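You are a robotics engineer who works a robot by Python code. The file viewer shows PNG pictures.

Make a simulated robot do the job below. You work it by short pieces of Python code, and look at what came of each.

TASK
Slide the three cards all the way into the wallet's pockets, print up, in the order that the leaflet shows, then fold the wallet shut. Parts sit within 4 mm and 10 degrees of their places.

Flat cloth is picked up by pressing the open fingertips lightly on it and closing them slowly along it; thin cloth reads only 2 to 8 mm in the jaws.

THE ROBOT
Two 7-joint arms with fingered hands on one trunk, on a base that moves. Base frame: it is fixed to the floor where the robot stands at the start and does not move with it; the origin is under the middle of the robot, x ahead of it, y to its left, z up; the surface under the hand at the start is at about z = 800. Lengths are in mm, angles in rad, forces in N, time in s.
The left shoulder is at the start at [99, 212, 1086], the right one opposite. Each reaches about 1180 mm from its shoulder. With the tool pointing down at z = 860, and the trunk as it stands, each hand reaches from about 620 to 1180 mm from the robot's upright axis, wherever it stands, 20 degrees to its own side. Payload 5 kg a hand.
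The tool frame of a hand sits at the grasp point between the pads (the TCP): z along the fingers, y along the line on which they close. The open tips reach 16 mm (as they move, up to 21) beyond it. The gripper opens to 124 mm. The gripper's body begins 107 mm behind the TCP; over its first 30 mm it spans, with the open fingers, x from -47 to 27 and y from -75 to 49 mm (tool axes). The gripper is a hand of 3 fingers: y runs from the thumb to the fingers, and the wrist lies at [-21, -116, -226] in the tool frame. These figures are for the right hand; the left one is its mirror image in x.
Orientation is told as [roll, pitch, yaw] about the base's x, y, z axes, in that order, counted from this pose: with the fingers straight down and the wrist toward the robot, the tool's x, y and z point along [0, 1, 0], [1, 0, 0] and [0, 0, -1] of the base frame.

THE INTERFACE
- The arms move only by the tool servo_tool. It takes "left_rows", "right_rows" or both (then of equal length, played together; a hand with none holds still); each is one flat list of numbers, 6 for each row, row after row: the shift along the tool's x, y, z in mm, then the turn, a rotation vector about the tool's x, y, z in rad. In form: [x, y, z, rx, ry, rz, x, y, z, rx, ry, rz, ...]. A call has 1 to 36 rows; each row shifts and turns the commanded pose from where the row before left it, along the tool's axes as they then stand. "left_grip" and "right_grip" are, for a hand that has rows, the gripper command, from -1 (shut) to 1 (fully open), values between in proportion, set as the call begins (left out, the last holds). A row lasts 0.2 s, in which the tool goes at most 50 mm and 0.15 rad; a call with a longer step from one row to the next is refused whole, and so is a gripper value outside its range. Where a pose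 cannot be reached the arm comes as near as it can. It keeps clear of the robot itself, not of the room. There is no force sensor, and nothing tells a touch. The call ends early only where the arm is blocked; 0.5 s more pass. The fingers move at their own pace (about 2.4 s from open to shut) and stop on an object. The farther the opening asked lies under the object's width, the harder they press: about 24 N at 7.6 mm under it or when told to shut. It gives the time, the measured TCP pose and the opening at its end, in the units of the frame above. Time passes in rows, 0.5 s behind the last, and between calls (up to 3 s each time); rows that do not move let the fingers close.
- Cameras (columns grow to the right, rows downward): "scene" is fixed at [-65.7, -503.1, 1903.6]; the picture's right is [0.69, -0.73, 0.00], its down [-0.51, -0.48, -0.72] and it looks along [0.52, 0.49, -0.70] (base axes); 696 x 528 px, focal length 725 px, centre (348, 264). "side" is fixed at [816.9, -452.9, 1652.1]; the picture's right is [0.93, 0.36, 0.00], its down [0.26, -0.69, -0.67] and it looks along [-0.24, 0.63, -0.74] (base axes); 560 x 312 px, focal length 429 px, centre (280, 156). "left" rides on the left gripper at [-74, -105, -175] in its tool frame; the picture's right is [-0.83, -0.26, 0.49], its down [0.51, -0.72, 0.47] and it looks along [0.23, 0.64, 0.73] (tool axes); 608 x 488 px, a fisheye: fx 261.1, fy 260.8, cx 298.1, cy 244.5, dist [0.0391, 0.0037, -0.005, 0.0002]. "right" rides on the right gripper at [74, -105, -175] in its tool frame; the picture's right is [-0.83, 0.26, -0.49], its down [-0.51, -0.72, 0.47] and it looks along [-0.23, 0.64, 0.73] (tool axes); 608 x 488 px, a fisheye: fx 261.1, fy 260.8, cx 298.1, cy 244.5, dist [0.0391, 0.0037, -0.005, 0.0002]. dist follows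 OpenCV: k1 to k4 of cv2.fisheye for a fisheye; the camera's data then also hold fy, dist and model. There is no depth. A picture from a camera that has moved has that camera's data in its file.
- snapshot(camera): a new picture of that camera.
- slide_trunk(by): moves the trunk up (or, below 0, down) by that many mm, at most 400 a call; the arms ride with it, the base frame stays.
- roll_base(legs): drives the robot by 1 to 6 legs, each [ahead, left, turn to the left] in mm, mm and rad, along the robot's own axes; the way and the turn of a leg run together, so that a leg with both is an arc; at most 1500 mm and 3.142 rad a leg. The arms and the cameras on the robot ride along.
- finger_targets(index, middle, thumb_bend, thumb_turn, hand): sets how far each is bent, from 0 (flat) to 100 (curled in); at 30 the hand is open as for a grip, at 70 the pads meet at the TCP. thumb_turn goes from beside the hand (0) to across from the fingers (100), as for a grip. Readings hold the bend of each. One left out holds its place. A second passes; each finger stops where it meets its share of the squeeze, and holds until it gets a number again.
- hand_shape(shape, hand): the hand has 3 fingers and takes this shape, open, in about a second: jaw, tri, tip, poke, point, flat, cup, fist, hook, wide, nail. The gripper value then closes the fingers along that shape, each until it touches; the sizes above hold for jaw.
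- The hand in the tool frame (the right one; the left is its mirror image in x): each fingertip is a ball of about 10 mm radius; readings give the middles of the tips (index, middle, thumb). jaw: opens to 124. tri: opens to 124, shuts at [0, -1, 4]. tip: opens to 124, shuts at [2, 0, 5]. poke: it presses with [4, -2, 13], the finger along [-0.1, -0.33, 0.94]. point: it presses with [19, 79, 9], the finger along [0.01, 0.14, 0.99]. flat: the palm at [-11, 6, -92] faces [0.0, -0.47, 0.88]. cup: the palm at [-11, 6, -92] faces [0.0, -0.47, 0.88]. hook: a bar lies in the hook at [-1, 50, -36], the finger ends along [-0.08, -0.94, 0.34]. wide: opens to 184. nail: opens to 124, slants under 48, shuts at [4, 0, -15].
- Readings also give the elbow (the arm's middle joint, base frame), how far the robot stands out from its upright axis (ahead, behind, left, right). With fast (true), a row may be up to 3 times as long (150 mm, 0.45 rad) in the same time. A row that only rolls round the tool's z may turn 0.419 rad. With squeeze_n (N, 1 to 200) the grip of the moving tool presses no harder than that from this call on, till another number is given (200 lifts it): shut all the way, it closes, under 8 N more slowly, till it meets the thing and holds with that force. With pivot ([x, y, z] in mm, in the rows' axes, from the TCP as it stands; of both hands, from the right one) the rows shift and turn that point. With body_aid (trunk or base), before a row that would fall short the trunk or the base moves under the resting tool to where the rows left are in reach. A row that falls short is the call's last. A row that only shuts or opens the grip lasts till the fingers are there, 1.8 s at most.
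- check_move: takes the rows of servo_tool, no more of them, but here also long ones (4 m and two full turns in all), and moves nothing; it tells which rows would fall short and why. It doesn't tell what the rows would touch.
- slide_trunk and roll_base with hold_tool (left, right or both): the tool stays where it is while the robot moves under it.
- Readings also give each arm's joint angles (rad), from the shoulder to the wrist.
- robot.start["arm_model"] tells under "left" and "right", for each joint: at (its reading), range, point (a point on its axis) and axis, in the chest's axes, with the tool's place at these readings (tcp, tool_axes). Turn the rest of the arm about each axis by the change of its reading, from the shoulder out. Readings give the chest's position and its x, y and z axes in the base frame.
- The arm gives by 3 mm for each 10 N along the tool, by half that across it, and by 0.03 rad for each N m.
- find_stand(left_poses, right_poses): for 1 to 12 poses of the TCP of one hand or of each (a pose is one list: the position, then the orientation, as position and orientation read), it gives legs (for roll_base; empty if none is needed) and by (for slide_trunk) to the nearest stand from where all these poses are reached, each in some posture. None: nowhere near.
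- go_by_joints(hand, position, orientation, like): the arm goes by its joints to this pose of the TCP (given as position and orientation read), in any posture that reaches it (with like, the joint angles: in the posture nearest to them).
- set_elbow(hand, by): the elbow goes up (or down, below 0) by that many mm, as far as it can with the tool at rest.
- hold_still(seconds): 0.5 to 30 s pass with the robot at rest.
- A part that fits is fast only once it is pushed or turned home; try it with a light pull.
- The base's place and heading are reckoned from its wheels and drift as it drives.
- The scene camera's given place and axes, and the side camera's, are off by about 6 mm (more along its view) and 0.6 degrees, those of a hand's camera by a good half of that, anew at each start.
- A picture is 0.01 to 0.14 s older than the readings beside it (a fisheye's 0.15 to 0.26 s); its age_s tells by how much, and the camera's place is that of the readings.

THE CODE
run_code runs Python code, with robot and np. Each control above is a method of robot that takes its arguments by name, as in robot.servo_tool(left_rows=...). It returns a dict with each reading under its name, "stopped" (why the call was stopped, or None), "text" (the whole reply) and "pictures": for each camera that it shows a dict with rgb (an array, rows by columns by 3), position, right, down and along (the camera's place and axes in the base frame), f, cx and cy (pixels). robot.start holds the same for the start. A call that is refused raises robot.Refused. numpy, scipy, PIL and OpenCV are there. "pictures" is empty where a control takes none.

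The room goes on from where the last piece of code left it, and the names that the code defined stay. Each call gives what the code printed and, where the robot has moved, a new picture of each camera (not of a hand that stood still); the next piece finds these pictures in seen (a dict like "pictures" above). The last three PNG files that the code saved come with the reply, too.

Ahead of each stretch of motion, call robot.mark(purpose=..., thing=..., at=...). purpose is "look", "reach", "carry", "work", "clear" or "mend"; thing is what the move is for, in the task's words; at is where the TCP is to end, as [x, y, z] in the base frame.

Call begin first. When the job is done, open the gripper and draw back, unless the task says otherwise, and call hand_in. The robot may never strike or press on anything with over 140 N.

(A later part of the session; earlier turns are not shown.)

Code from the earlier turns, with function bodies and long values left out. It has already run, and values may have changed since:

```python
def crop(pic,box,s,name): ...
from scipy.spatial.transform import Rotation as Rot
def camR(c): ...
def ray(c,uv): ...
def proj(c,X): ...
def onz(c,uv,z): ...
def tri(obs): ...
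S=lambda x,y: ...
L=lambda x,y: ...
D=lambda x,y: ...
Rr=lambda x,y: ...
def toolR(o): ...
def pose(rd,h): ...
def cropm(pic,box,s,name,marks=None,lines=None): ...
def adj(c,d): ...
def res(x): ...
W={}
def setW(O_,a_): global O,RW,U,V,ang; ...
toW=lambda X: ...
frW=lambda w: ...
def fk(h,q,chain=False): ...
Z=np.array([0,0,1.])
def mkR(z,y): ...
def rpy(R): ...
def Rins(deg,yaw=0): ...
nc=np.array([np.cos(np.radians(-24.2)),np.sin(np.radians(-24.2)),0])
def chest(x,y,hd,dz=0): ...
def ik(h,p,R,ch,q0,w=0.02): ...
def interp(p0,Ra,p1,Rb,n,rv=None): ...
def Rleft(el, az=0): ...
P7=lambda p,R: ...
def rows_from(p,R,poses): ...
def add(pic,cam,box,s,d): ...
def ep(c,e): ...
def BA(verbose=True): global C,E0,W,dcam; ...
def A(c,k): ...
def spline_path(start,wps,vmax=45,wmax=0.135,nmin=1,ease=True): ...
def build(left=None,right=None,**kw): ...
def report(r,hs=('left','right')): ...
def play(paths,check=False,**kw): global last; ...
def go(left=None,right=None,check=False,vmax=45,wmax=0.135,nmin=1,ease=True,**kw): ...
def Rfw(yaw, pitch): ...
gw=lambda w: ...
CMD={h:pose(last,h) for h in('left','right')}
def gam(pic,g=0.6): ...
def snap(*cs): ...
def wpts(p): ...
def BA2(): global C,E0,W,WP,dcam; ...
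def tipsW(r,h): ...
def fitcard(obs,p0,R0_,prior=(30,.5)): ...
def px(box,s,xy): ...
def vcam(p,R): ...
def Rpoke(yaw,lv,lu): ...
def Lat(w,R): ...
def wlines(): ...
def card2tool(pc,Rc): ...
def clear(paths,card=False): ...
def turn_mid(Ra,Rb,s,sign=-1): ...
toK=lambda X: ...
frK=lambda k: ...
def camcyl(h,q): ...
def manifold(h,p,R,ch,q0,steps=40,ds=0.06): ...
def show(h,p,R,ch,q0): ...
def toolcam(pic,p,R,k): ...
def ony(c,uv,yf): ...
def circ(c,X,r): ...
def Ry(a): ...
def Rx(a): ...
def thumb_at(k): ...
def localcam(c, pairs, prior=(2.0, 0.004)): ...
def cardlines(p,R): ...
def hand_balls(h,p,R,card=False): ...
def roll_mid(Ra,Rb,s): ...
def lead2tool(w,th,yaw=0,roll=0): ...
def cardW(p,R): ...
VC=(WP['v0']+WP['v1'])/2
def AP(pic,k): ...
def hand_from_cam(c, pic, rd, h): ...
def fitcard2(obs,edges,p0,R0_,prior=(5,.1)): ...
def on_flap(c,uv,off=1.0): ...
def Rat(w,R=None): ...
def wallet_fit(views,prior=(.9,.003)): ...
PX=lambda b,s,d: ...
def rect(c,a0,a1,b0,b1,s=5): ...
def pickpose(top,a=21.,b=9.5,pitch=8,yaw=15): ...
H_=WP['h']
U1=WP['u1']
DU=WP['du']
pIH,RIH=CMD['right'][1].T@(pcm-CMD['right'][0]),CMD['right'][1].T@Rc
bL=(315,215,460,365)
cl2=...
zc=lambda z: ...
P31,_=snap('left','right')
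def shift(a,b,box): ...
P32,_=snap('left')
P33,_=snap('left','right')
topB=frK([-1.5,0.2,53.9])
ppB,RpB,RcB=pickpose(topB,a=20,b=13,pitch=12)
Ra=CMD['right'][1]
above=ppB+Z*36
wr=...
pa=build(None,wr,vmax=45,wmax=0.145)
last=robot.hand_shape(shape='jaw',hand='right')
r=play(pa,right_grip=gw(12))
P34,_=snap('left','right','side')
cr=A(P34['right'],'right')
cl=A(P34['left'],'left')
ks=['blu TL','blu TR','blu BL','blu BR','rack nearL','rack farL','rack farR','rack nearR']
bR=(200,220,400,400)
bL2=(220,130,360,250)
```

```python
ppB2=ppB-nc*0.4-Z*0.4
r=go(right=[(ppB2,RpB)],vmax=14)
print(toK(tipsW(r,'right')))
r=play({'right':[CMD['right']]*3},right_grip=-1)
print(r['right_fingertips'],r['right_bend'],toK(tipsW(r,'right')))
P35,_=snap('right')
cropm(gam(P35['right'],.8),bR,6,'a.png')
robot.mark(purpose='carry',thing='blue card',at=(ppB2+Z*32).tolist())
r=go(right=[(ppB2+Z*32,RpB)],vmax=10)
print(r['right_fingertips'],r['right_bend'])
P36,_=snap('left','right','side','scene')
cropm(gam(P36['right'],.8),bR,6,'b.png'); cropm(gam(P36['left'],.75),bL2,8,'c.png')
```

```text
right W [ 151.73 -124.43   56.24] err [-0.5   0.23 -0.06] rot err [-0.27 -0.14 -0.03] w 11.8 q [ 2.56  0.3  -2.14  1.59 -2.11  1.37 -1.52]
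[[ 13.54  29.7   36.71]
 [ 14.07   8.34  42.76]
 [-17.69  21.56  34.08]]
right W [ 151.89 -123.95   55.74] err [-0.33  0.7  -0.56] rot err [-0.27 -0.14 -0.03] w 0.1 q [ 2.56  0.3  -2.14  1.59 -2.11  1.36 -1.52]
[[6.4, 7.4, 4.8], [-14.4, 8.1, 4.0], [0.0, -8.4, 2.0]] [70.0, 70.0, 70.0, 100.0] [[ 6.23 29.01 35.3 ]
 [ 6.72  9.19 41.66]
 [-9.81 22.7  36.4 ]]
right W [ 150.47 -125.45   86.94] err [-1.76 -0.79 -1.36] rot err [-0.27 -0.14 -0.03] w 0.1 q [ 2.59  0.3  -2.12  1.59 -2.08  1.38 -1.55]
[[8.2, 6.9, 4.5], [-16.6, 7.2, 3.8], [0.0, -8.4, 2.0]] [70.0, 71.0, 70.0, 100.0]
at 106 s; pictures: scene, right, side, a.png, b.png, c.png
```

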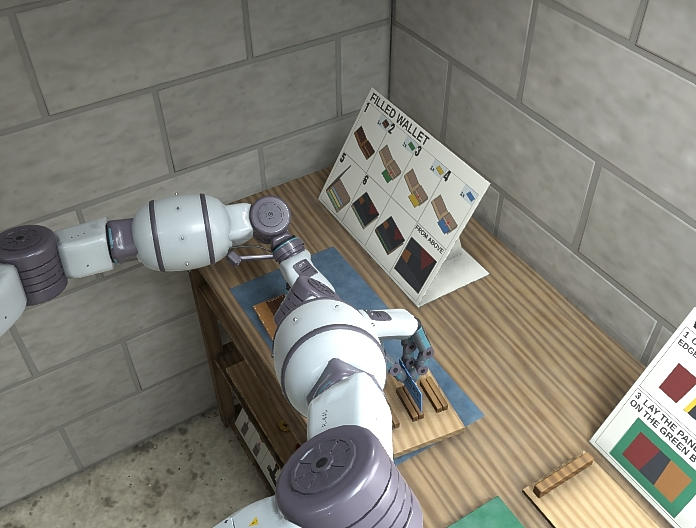

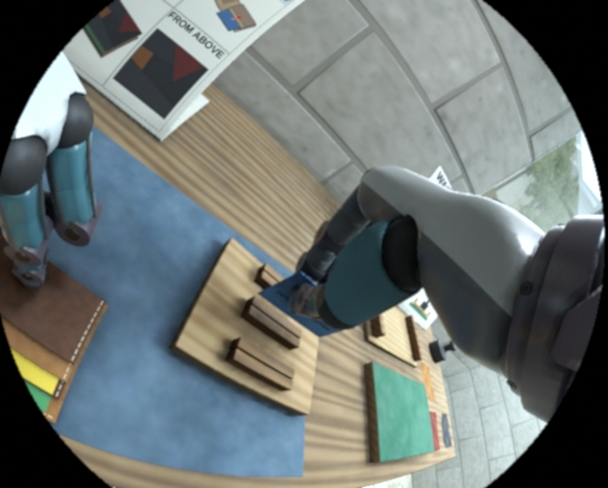

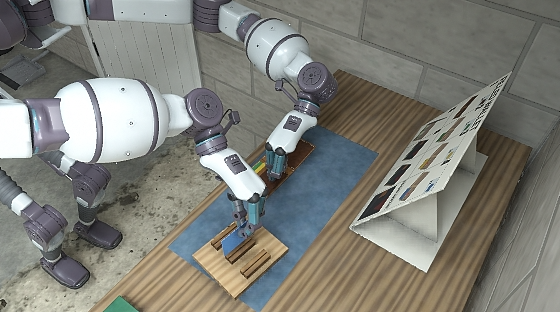

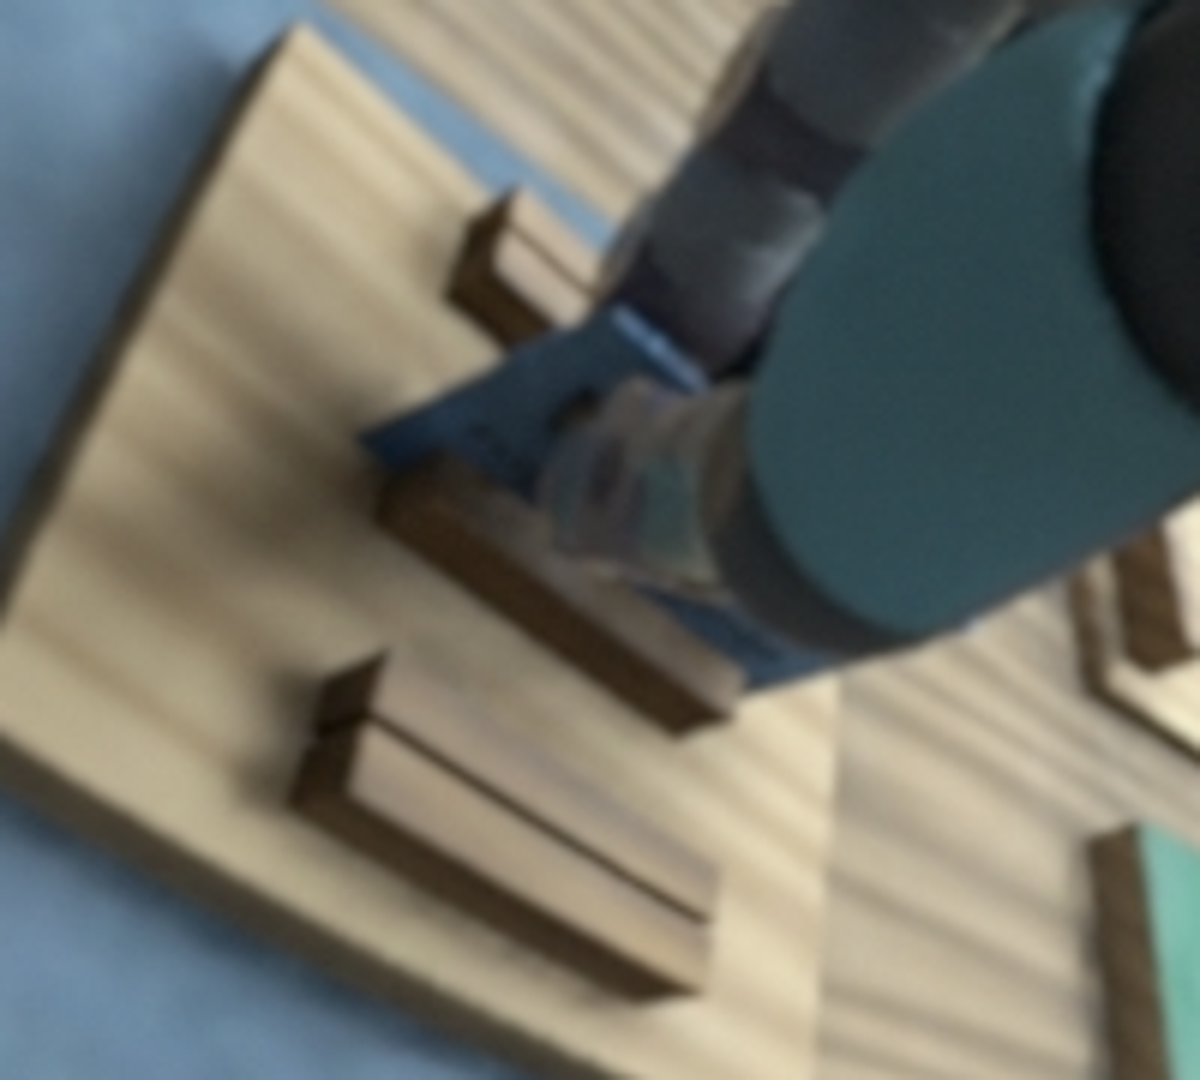

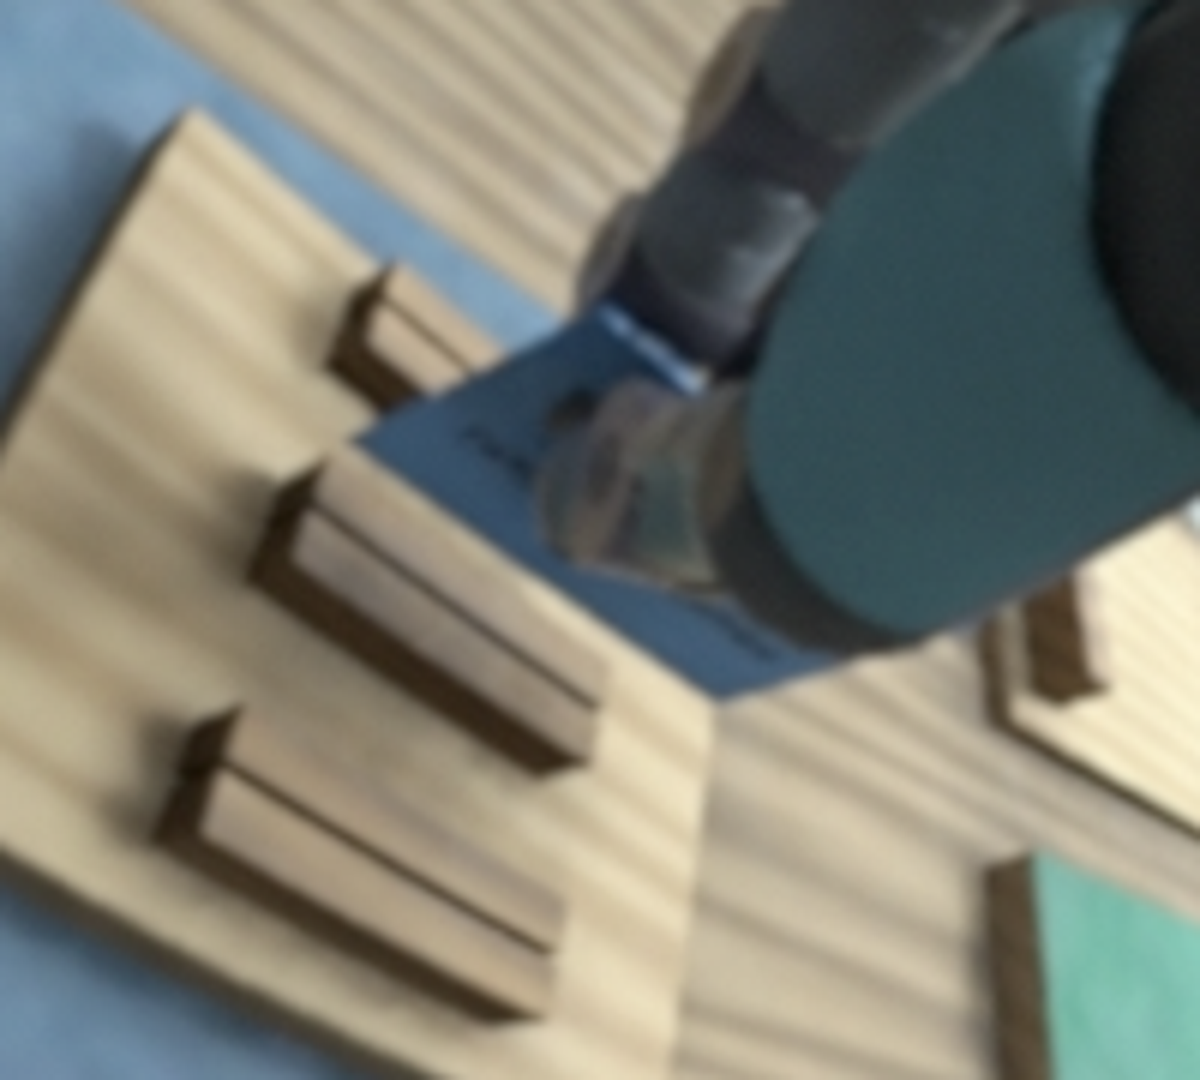

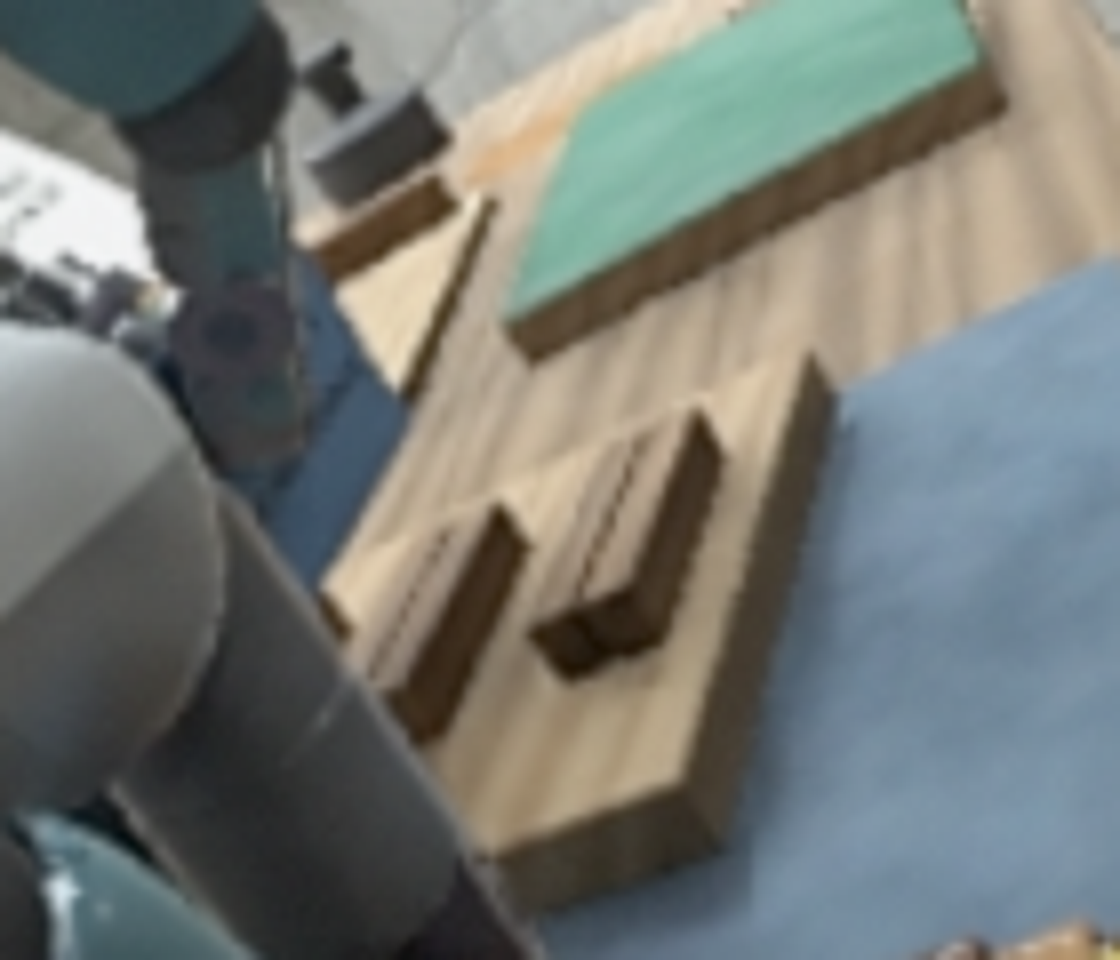

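```python
cr=A(P36['right'],'right'); cl=A(P36['left'],'left')
pm,Rm=pose(last,'right')
pn=RpB.T@(topB-ppB2); Rn=RpB.T@RcB; print('nominal',pn,Rot.from_matrix(Rn).as_rotvec(degrees=True))
obs=[(cr,(42.8,-.75,0),px(bR,6,(598,312))),(cr,(42.8,-.75,54),px(bR,6,(355,443))),(cr,(-42.8,-.75,54),px(bR,6,(720,702)))]
edges=[(cr,(-42.8,-.75,0),(-42.8,-.75,54),px(bR,6,(850,660))),(cr,(42.8,-.75,0),(-42.8,-.75,0),px(bR,6,(690,395)))]
pc,Rc=fitcard2(obs,edges,pm+Rm@pn,Rm@Rn,prior=(1.5,.05))
pIH_y,RIH_y=pIH.copy(),RIH.copy()
pIH=Rm.T@(pc-pm); RIH=Rm.T@Rc; print(pIH,Rot.from_matrix(RIH).as_rotvec(degrees=True))
print('left cam BR pred',(proj(cl,pc+Rc@[-42.8,-.75,54])[0]-bL2[:2])*8)
ppre,Rpre=lead2tool([U1+DU+5.5,VC,2*H_+6.5],26,0,0.5)
print(toW(ppre),Rpre, toW(ppre+np.array(last['right_fingertips'])@Rpre.T))
R0=CMD['right'][1]
wr=[(frW([140,-122,104]),roll_mid(R0,Rpre,.04)),(frW([74,-80,122]),roll_mid(R0,Rpre,.28)),(frW([42,-38,110]),roll_mid(R0,Rpre,.64)),(ppre+Z*40-U*4,roll_mid(R0,Rpre,.93)),(ppre,Rpre)]
pa=build(None,wr,vmax=35,wmax=0.135); print(len(pa['right']))
clear(pa,True); play(pa,check=True)
```

```text
nominal [-25.49   1.56  -6.81] [11.93 14.95  1.57]
res px [-0.   0.2 -0.5 -0.1  0.1 -0.1  0.3  0.7]
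{'TL': array([ 153.99, -106.16,   97.75]), 'TR': array([ 145.18, -191.25,  100.74]), 'BL': array([ 157.76, -108.44,   43.93]), 'BR': array([ 148.95, -193.54,   46.92])} slope 85.3
[-25.62   2.36  -5.33] [ 7.76 13.26  0.89]
left cam BR pred [423.6  413.03]
[-3.24 27.16 35.27] [[-0.09 -0.54  0.84]
 [-0.99  0.13 -0.03]
 [-0.09 -0.83 -0.55]] [[-1.73 19.92 26.3 ]
 [-7.58 43.91 28.73]
 [ 3.02 27.93 41.16]]
25
hand-hand, left low, right low, over cards [(83, 8, 50, -20), (94, 8, 57, -13), (104, 8, 58, -12), (109, 8, 59, 5), (98, 8, 58, 34), (89, 8, 57, 76), (82, 8, 56, 125), (77, 8, 54, None), (73, 8, 52, None), (70, 8, 50, None), (67, 8, 49, None), (65, 8, 48, None), (63, 8, 47, None), (62, 8, 47, None), (59, 8, 47, None), (57, 8, 48, None), (50, 8, 49, None), (48, 8, 50, None), (47, 8, 51, None), (42, 8, 50, None), (41, 8, 49, None), (42, 8, 46, None), (36, 8, 36, None), (31, 8, 18, None), (31, 8, 9, None)]
25 every row is in reach
right fingertips at the last pose, as now bent (base frame): [[477.0, 169.0, 830.0], [478.0, 193.0, 832.0], [484.0, 175.0, 844.0]]
at 106 s; pictures: scene, side
```

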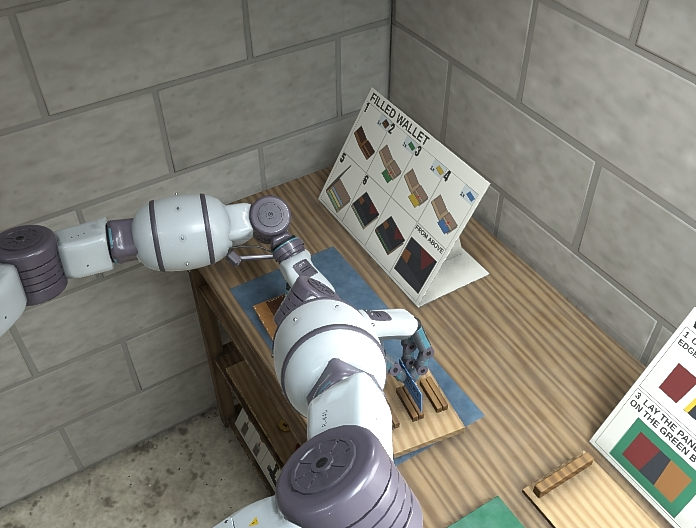

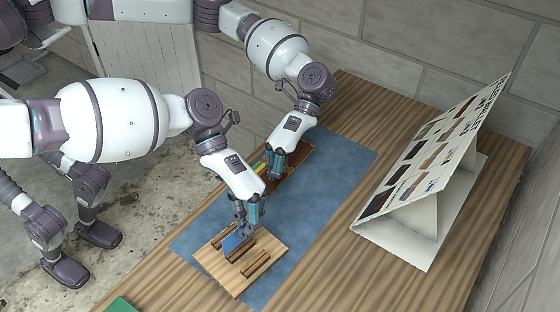

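```python
ppre,Rpre=lead2tool([U1+DU+5.5,VC,2*H_+6.5],25,0,0.5)
wr=[(frW([140,-122,104]),roll_mid(R0,Rpre,.04)),(frW([74,-80,122]),roll_mid(R0,Rpre,.28)),(frW([42,-38,110]),roll_mid(R0,Rpre,.64)),(ppre+Z*40-U*4,roll_mid(R0,Rpre,.93)),(ppre+Z*12-U*2,Rpre),(ppre,Rpre)]
pa=build(None,wr,vmax=32,wmax=0.13); print(len(pa['right'])); clear(pa,True)
robot.mark(purpose='carry',thing='blue card',at=ppre.tolist())
r=play(pa); print(r['right_fingertips'])
P37,_=snap('left','right','side')
bL=(315,215,460,365); bR=(195,245,365,395)
cl,cr=A(P37['left'],'left'),A(P37['right'],'right')
cw=cardW(*CMD['right']); print(cw)
ks=['base near R','base far R','top pocket far R','top pocket near R','top pocket near L','mid pocket near L','mid pocket near R','low pocket near R','low pocket near L','hinge1 near','hinge2 near','flap pocket']
cropm(gam(P37['left'],.7),bL,8,'a.png',marks=[proj(cl,W[k])[0] for k in ks]+[proj(cl,frW(v))[0] for v in cw.values()]); cropm(gam(P37['right'],.8),bR,7,'b.png',marks=[proj(cr,W[k])[0] for k in ks]+[proj(cr,frW(v))[0] for v in cw.values()])
```

```text
26
hand-hand, left low, right low, over cards [(83, 8, 50, -20), (94, 8, 57, -13), (104, 8, 58, -12), (110, 8, 59, 4), (99, 8, 58, 33), (90, 8, 57, 76), (83, 8, 56, 126), (77, 8, 54, None), (73, 8, 52, None), (70, 8, 50, None), (68, 8, 49, None), (66, 8, 48, None), (64, 8, 47, None), (62, 8, 47, None), (60, 8, 47, None), (58, 8, 48, None), (52, 8, 49, None), (48, 8, 50, None), (48, 8, 50, None), (43, 8, 50, None), (40, 8, 49, None), (41, 8, 47, None), (40, 8, 44, None), (33, 8, 33, None), (29, 8, 17, None), (31, 8, 7, None)]
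right W [-5.34 27.67 34.24] err [-1.74  0.52 -0.37] rot err [25.56 13.97  3.49] w 0.1 q [ 2.25  0.27 -1.68  1.76 -1.91  1.36  1.55]
[[10.8, 3.8, 4.4], [-15.3, 10.7, 5.5], [-2.0, -7.7, 3.4]]
{'TL': array([-14.87,   8.03,  37.44]), 'TR': array([-14.87,  93.62,  36.69]), 'BL': array([34.07,  7.83, 14.62]), 'BR': array([34.07, 93.43, 13.87])}
at 112 s; pictures: scene, right, side, a.png, b.png
```

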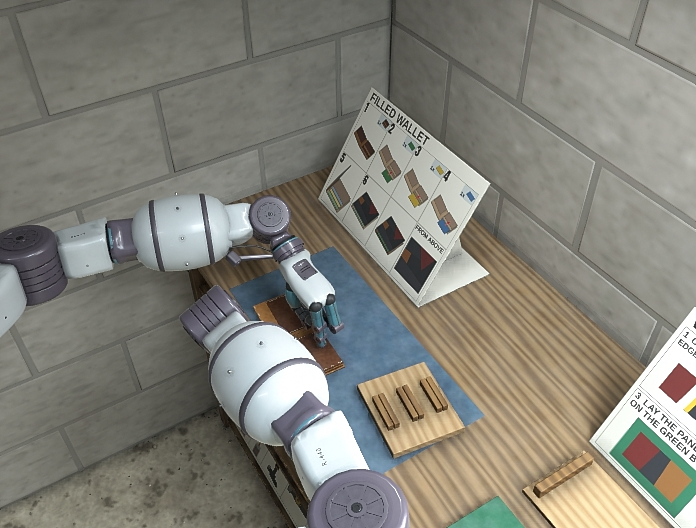

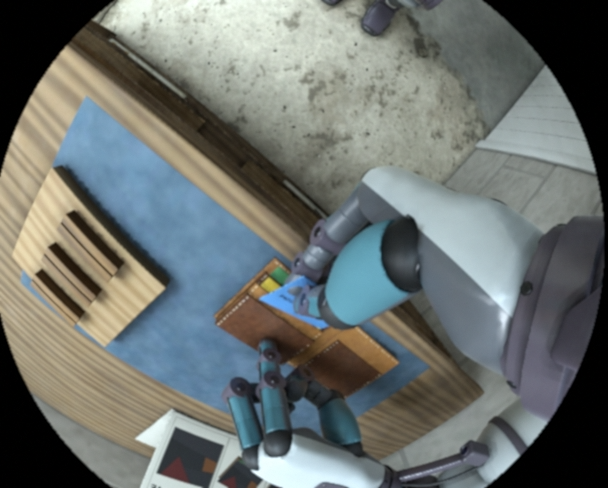

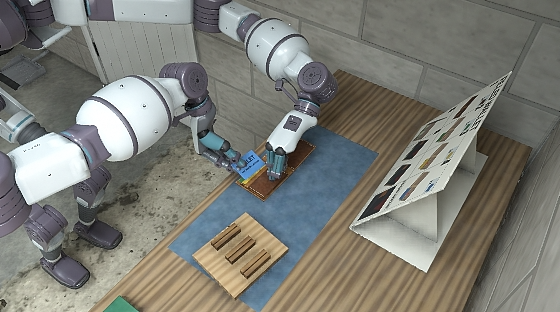

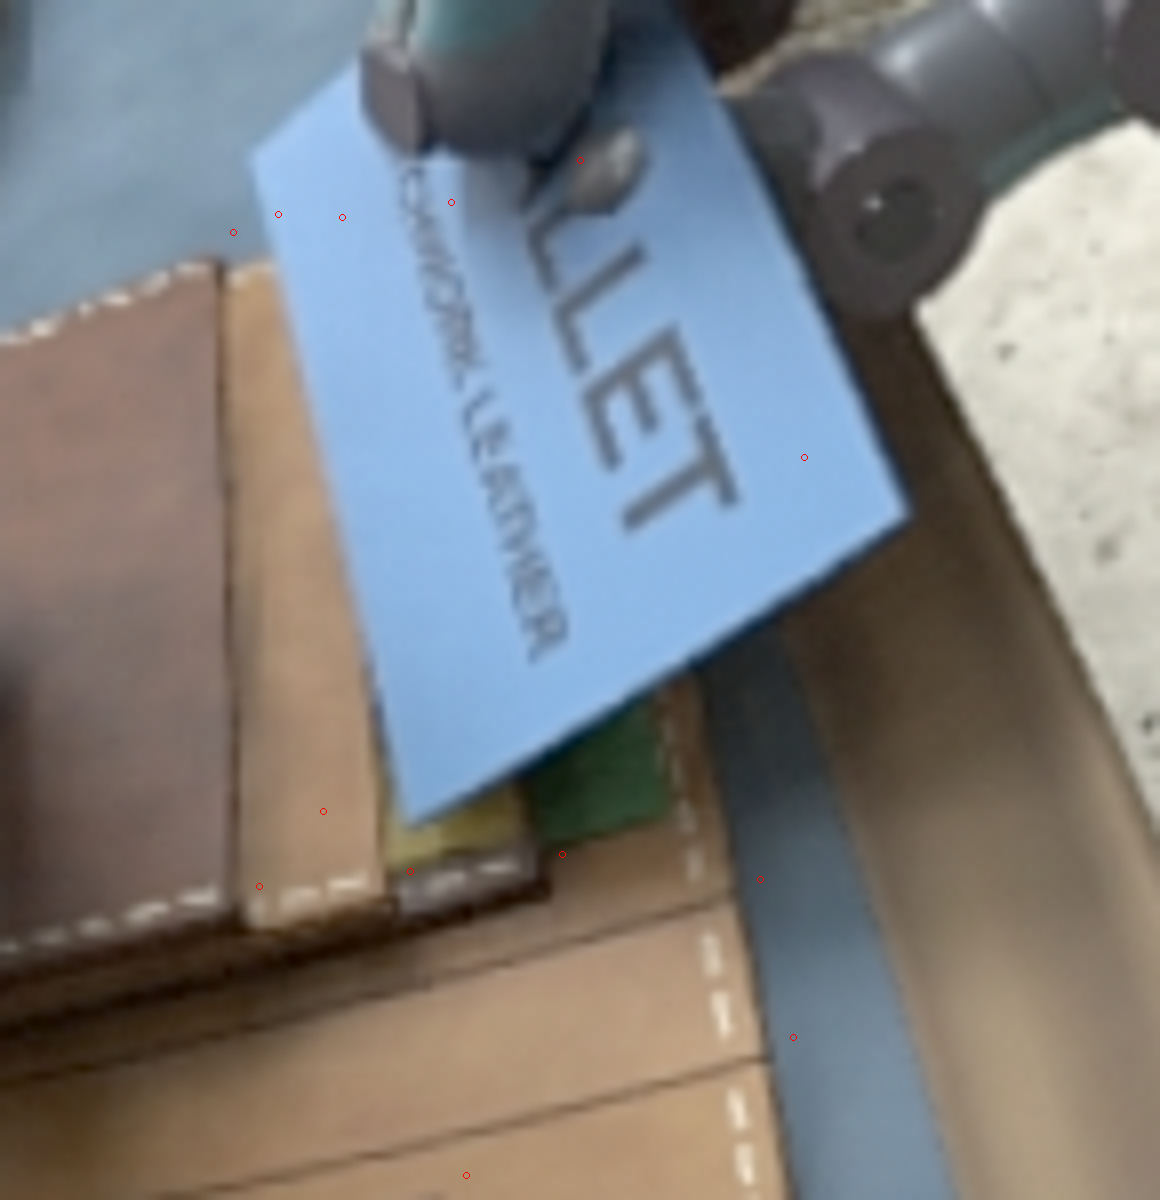

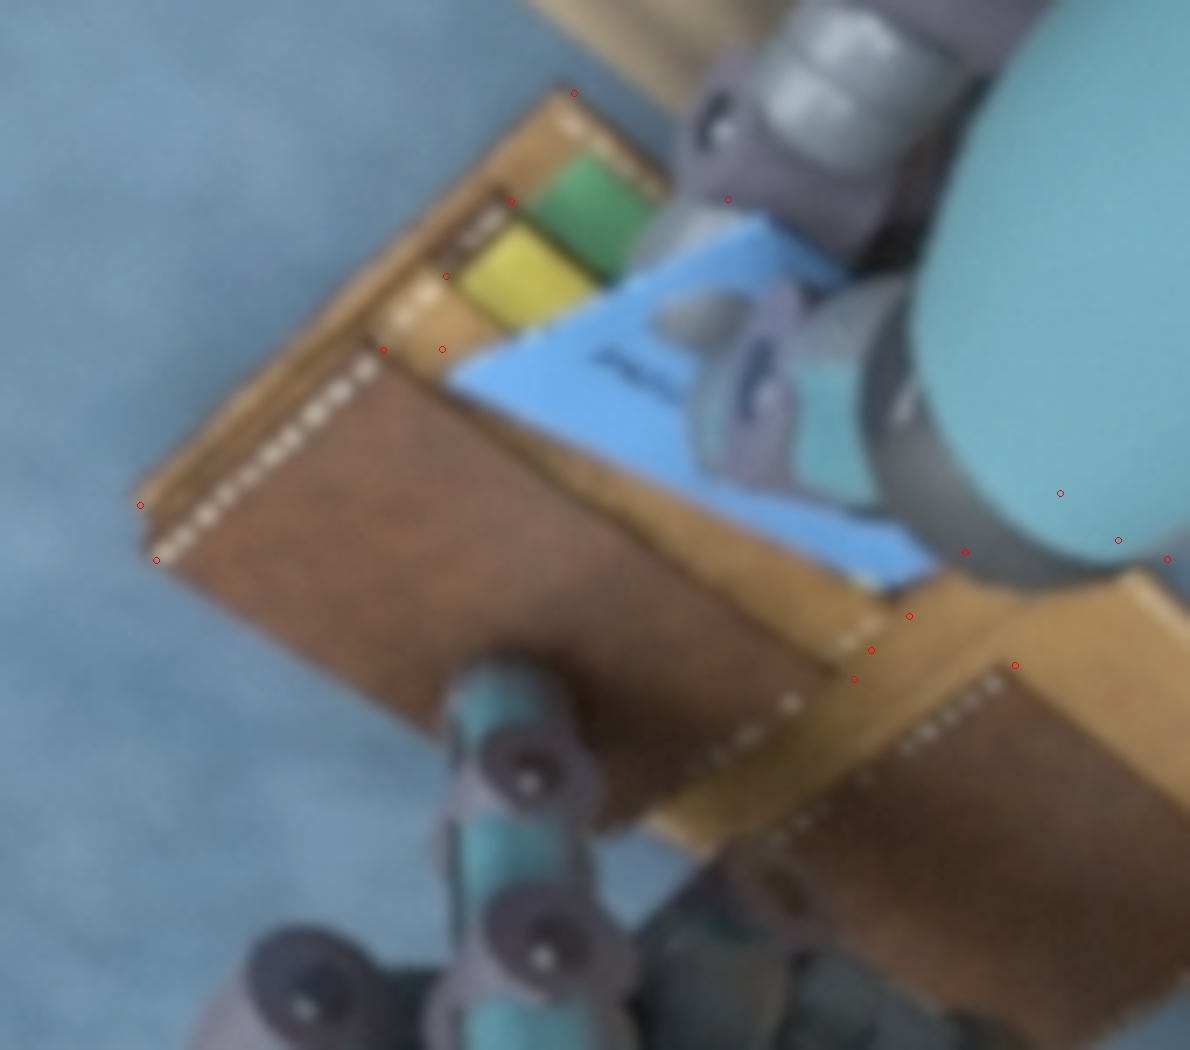

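```python
R0=np.array([[0,1,0],[1,0,0],[0,0,-1.]]).T
report(last,['right'])
cl2,cr2=wallet_fit([(cl,PX(bL,8,{'top pocket near R':(218,252),'top pocket near L':(236,908),'mid pocket near L':(386,890),'low pocket near L':(543,872),'hinge1 near':(733,897),'hinge2 near':(768,1055)})),
 (cr,PX(bR,7,{'base near R':(562,84),'base far R':(130,497),'top pocket far R':(141,552),'top pocket near R':(370,337),'mid pocket near R':(431,263),'low pocket near R':(498,187),'flap pocket':(1003,660),'top pocket near L':(838,672),'mid pocket near L':(895,603)}))])
for nm,a,b in(('BL',(247,154),(443,377)),('BR',(411,825),(880,592))):
    X,e=tri([(cl2,px(bL,8,a)),(cr2,px(bR,7,b))]); print(nm,toW(X),e)
obs=[(cr2,(42.8,-.75,0),px(bR,7,(765,214))),(cr2,(42.8,-.75,54),px(bR,7,(443,377))),(cr2,(-42.8,-.75,54),px(bR,7,(880,592))),
     (cl2,(42.8,-.75,54),px(bL,8,(247,154))),(cl2,(-42.8,-.75,54),px(bL,8,(411,825))),(cl2,(-42.8,-.75,0),px(bL,8,(913,515)))]
edges=[(cl2,(42.8,-.75,0),(-42.8,-.75,0),px(bL,8,(720,100))),(cl2,(42.8,-.75,0),(42.8,-.75,54),px(bL,8,(358,57)))]
p,R=CMD['right']
pc,Rc=fitcard2(obs,edges,p+R@pIH,R@RIH,prior=(20,.5))
ph,Rh=hand_from_cam(cr2,P37['right'],last,'right')
print('in hand',Rh.T@(pc-ph),Rot.from_matrix(Rh.T@Rc).as_rotvec(degrees=True))
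print('tips in card',(ph+np.array(last['right_fingertips'])@Rh.T-pc)@Rc, last['right_bend'])
print('tips W',toW(ph+np.array(last['right_fingertips'])@Rh.T))
cropm(gam(P37['left'],.7),(330,150,500,340),6,'a.png'); cropm(P37['side'],(190,120,300,205),10,'b.png')
```

```text
right W [-5.34 27.67 34.24] err [-1.74  0.52 -0.37] rot err [-0.19 -0.09  0.16] w 0.1 q [ 2.25  0.27 -1.68  1.76 -1.91  1.36  1.55]
wallet moved [ 1.52 -0.88  0.  ] -0.1 rms 0.77
BL [30.89  8.2  26.1 ] [0.18 0.18]
BR [26.46 92.12  8.8 ] [0.86 0.86]
res px [-0.2 -0.1  0.4 -0.1  0.3 -1.3 -0.1 -0.  -0.6  0.4 -0.2 -0.   0.5 -0.2]
{'TL': array([-19.92,   9.84,  44.89]), 'TR': array([-24.29,  93.33,  26.53]), 'BL': array([30.19,  8.06, 24.84]), 'BR': array([25.82, 91.55,  6.49])} slope 21.8
in hand [-24.96   6.57  -8.71] [  9.17  16.31 -11.08]
tips in card [[30.28  6.57 22.32]
 [ 4.24  7.88 15.24]
 [20.44 -7.41 20.12]] [71.0, 69.0, 70.0, 100.0]
tips W [[ -1.99  20.04  28.66]
 [-10.38  45.39  24.52]
 [  0.62  32.77  39.99]]
at 112 s; pictures: a.png, b.png
```

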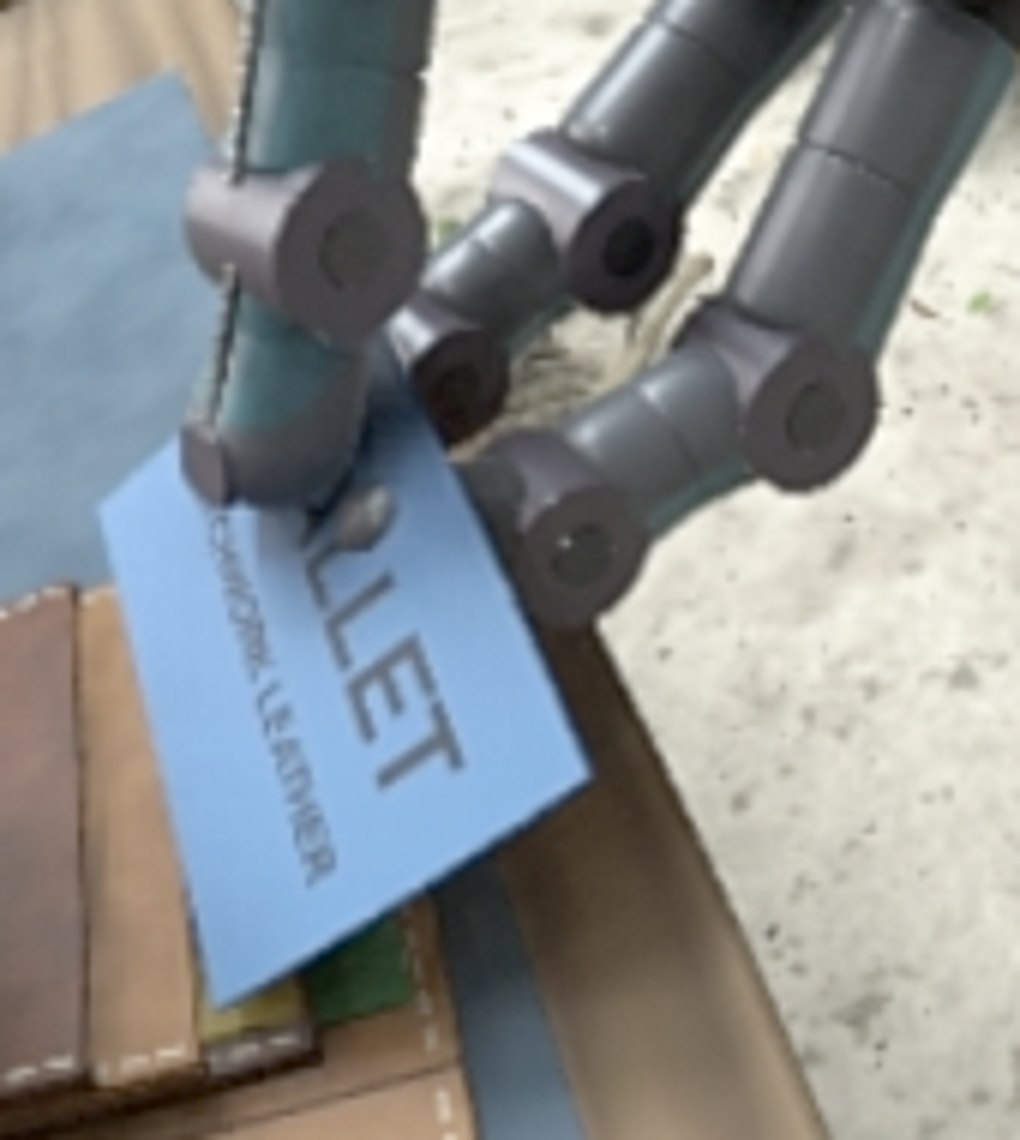

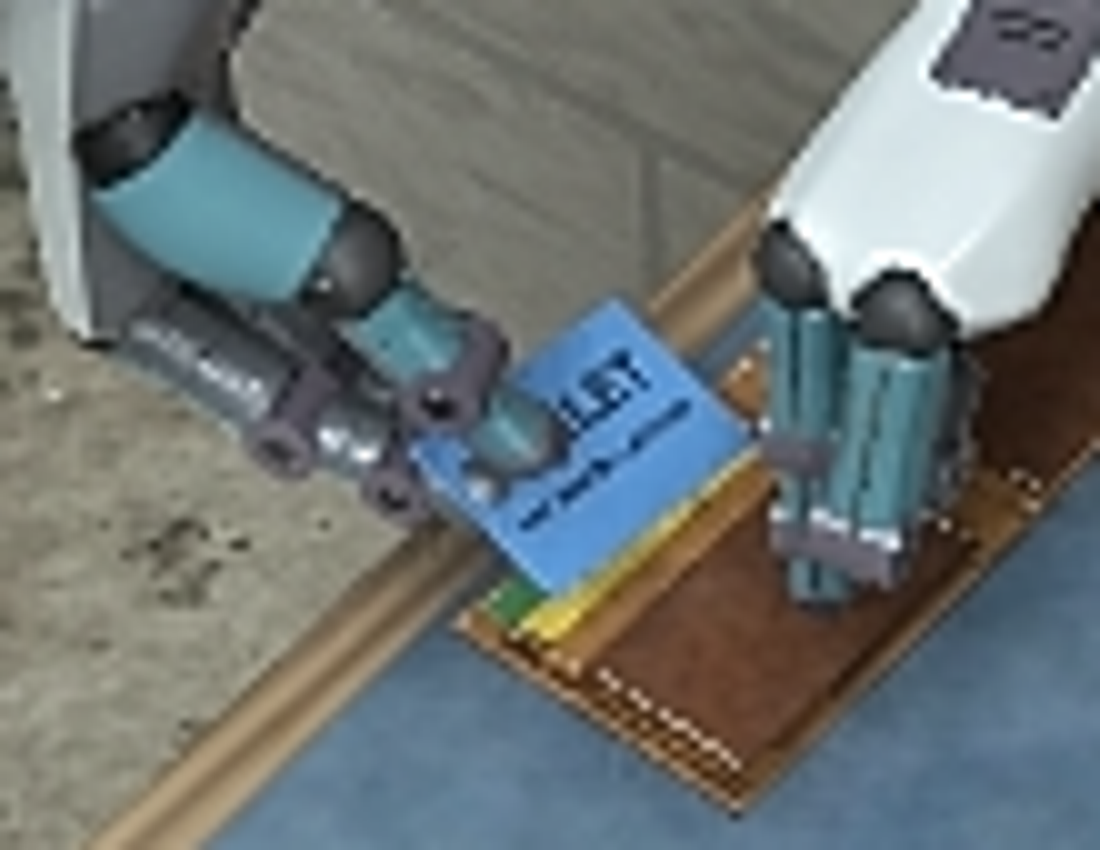

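```python
p,R=CMD['right']; pIH=R.T@(pc-p); RIH=R.T@Rc
t1=lead2tool([27.5,VC,2*H_+10],24,1.5,6); t2=lead2tool([32,VC,2*H_+7],25,0,0.0)
pa=build(None,[t1,t2],vmax=8,wmax=0.045); print(len(pa['right'])); clear(pa,True)
for p_,R_ in pa['right']: cw=cardW(p_,R_); print(cw['BL'],cw['BR'])
play(pa,check=True)
```

```text
8
hand-hand, left low, right low, over cards [(40, 8, 6, None), (39, 8, 8, None), (38, 8, 10, None), (37, 8, 11, None), (35, 8, 11, None), (33, 8, 10, None), (32, 8, 9, None), (31, 8, 8, None)]
[29.96  8.02 24.72] [25.77 91.71  7.26]
[29.51  7.96 24.29] [25.77 92.08  8.92]
[29.03  7.97 23.41] [25.97 92.62 11.04]
[28.67  8.06 22.37] [26.32 93.11 13.  ]
[28.89  8.12 20.85] [27.31 93.47 14.59]
[30.16  8.   18.13] [29.36 93.54 15.  ]
[31.42  7.88 15.8 ] [31.18 93.47 14.86]
[32.    7.83 14.74] [32.   93.43 14.74]
8 every row is in reach
right fingertips at the last pose, as now bent (base frame): [[481.0, 165.0, 826.0], [482.0, 192.0, 827.0], [488.0, 175.0, 840.0]]
at 112 s; pictures: scene, side
```

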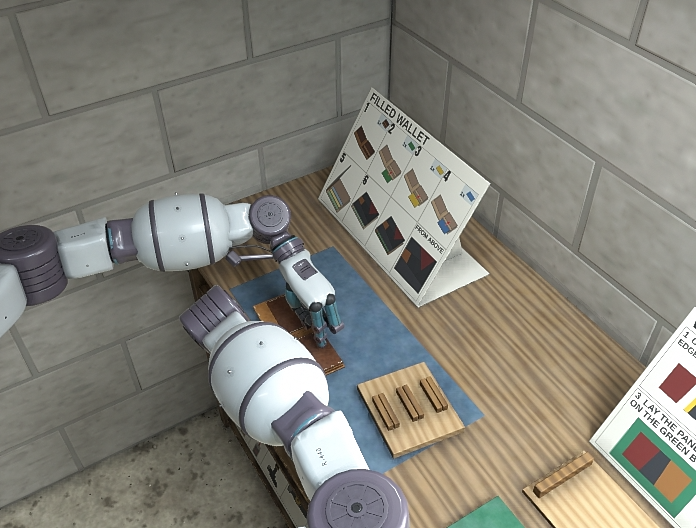

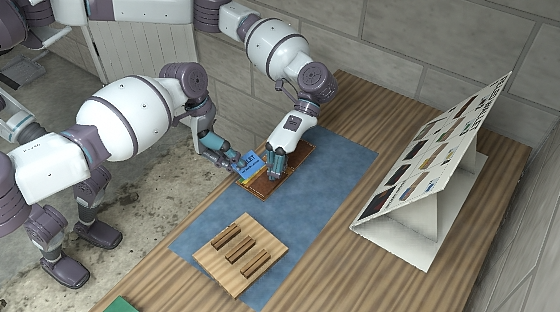

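```python
robot.mark(purpose='carry',thing='blue card',at=t2[0].tolist())
r=play(pa); print(r['right_fingertips'],r['right_bend'])
def look(tag=None):
    global cl,cr
    P,_=snap('left','right')
    cl,cr=A(P['left'],'left'),A(P['right'],'right')
    cw=cardW(*CMD['right']); print(cw)
    cropm(gam(P['left'],.7),bL,8,'a.png',marks=[proj(cl2,frW(v))[0] for v in cw.values()]); cropm(gam(P['right'],.8),bR,7,'b.png',marks=[proj(cr,W[k])[0] for k in ks])
    return P
P38=look()
```

```text
right W [-3.32 26.63 31.94] err [-1.83 -0.31  1.43] rot err [-0.11 -0.15  0.19] w 0.1 q [ 2.19  0.36 -1.63  1.81 -1.95  1.21  1.64]
[[8.2, 5.5, 3.9], [-15.2, 7.6, 4.2], [4.3, -6.7, 2.6]] [71.0, 71.0, 71.0, 100.0]
{'TL': array([-16.94,   7.83,  37.56]), 'TR': array([-16.94,  93.43,  37.56]), 'BL': array([32.  ,  7.83, 14.74]), 'BR': array([32.  , 93.43, 14.74])}
at 114 s; pictures: scene, right, side, a.png, b.png
```

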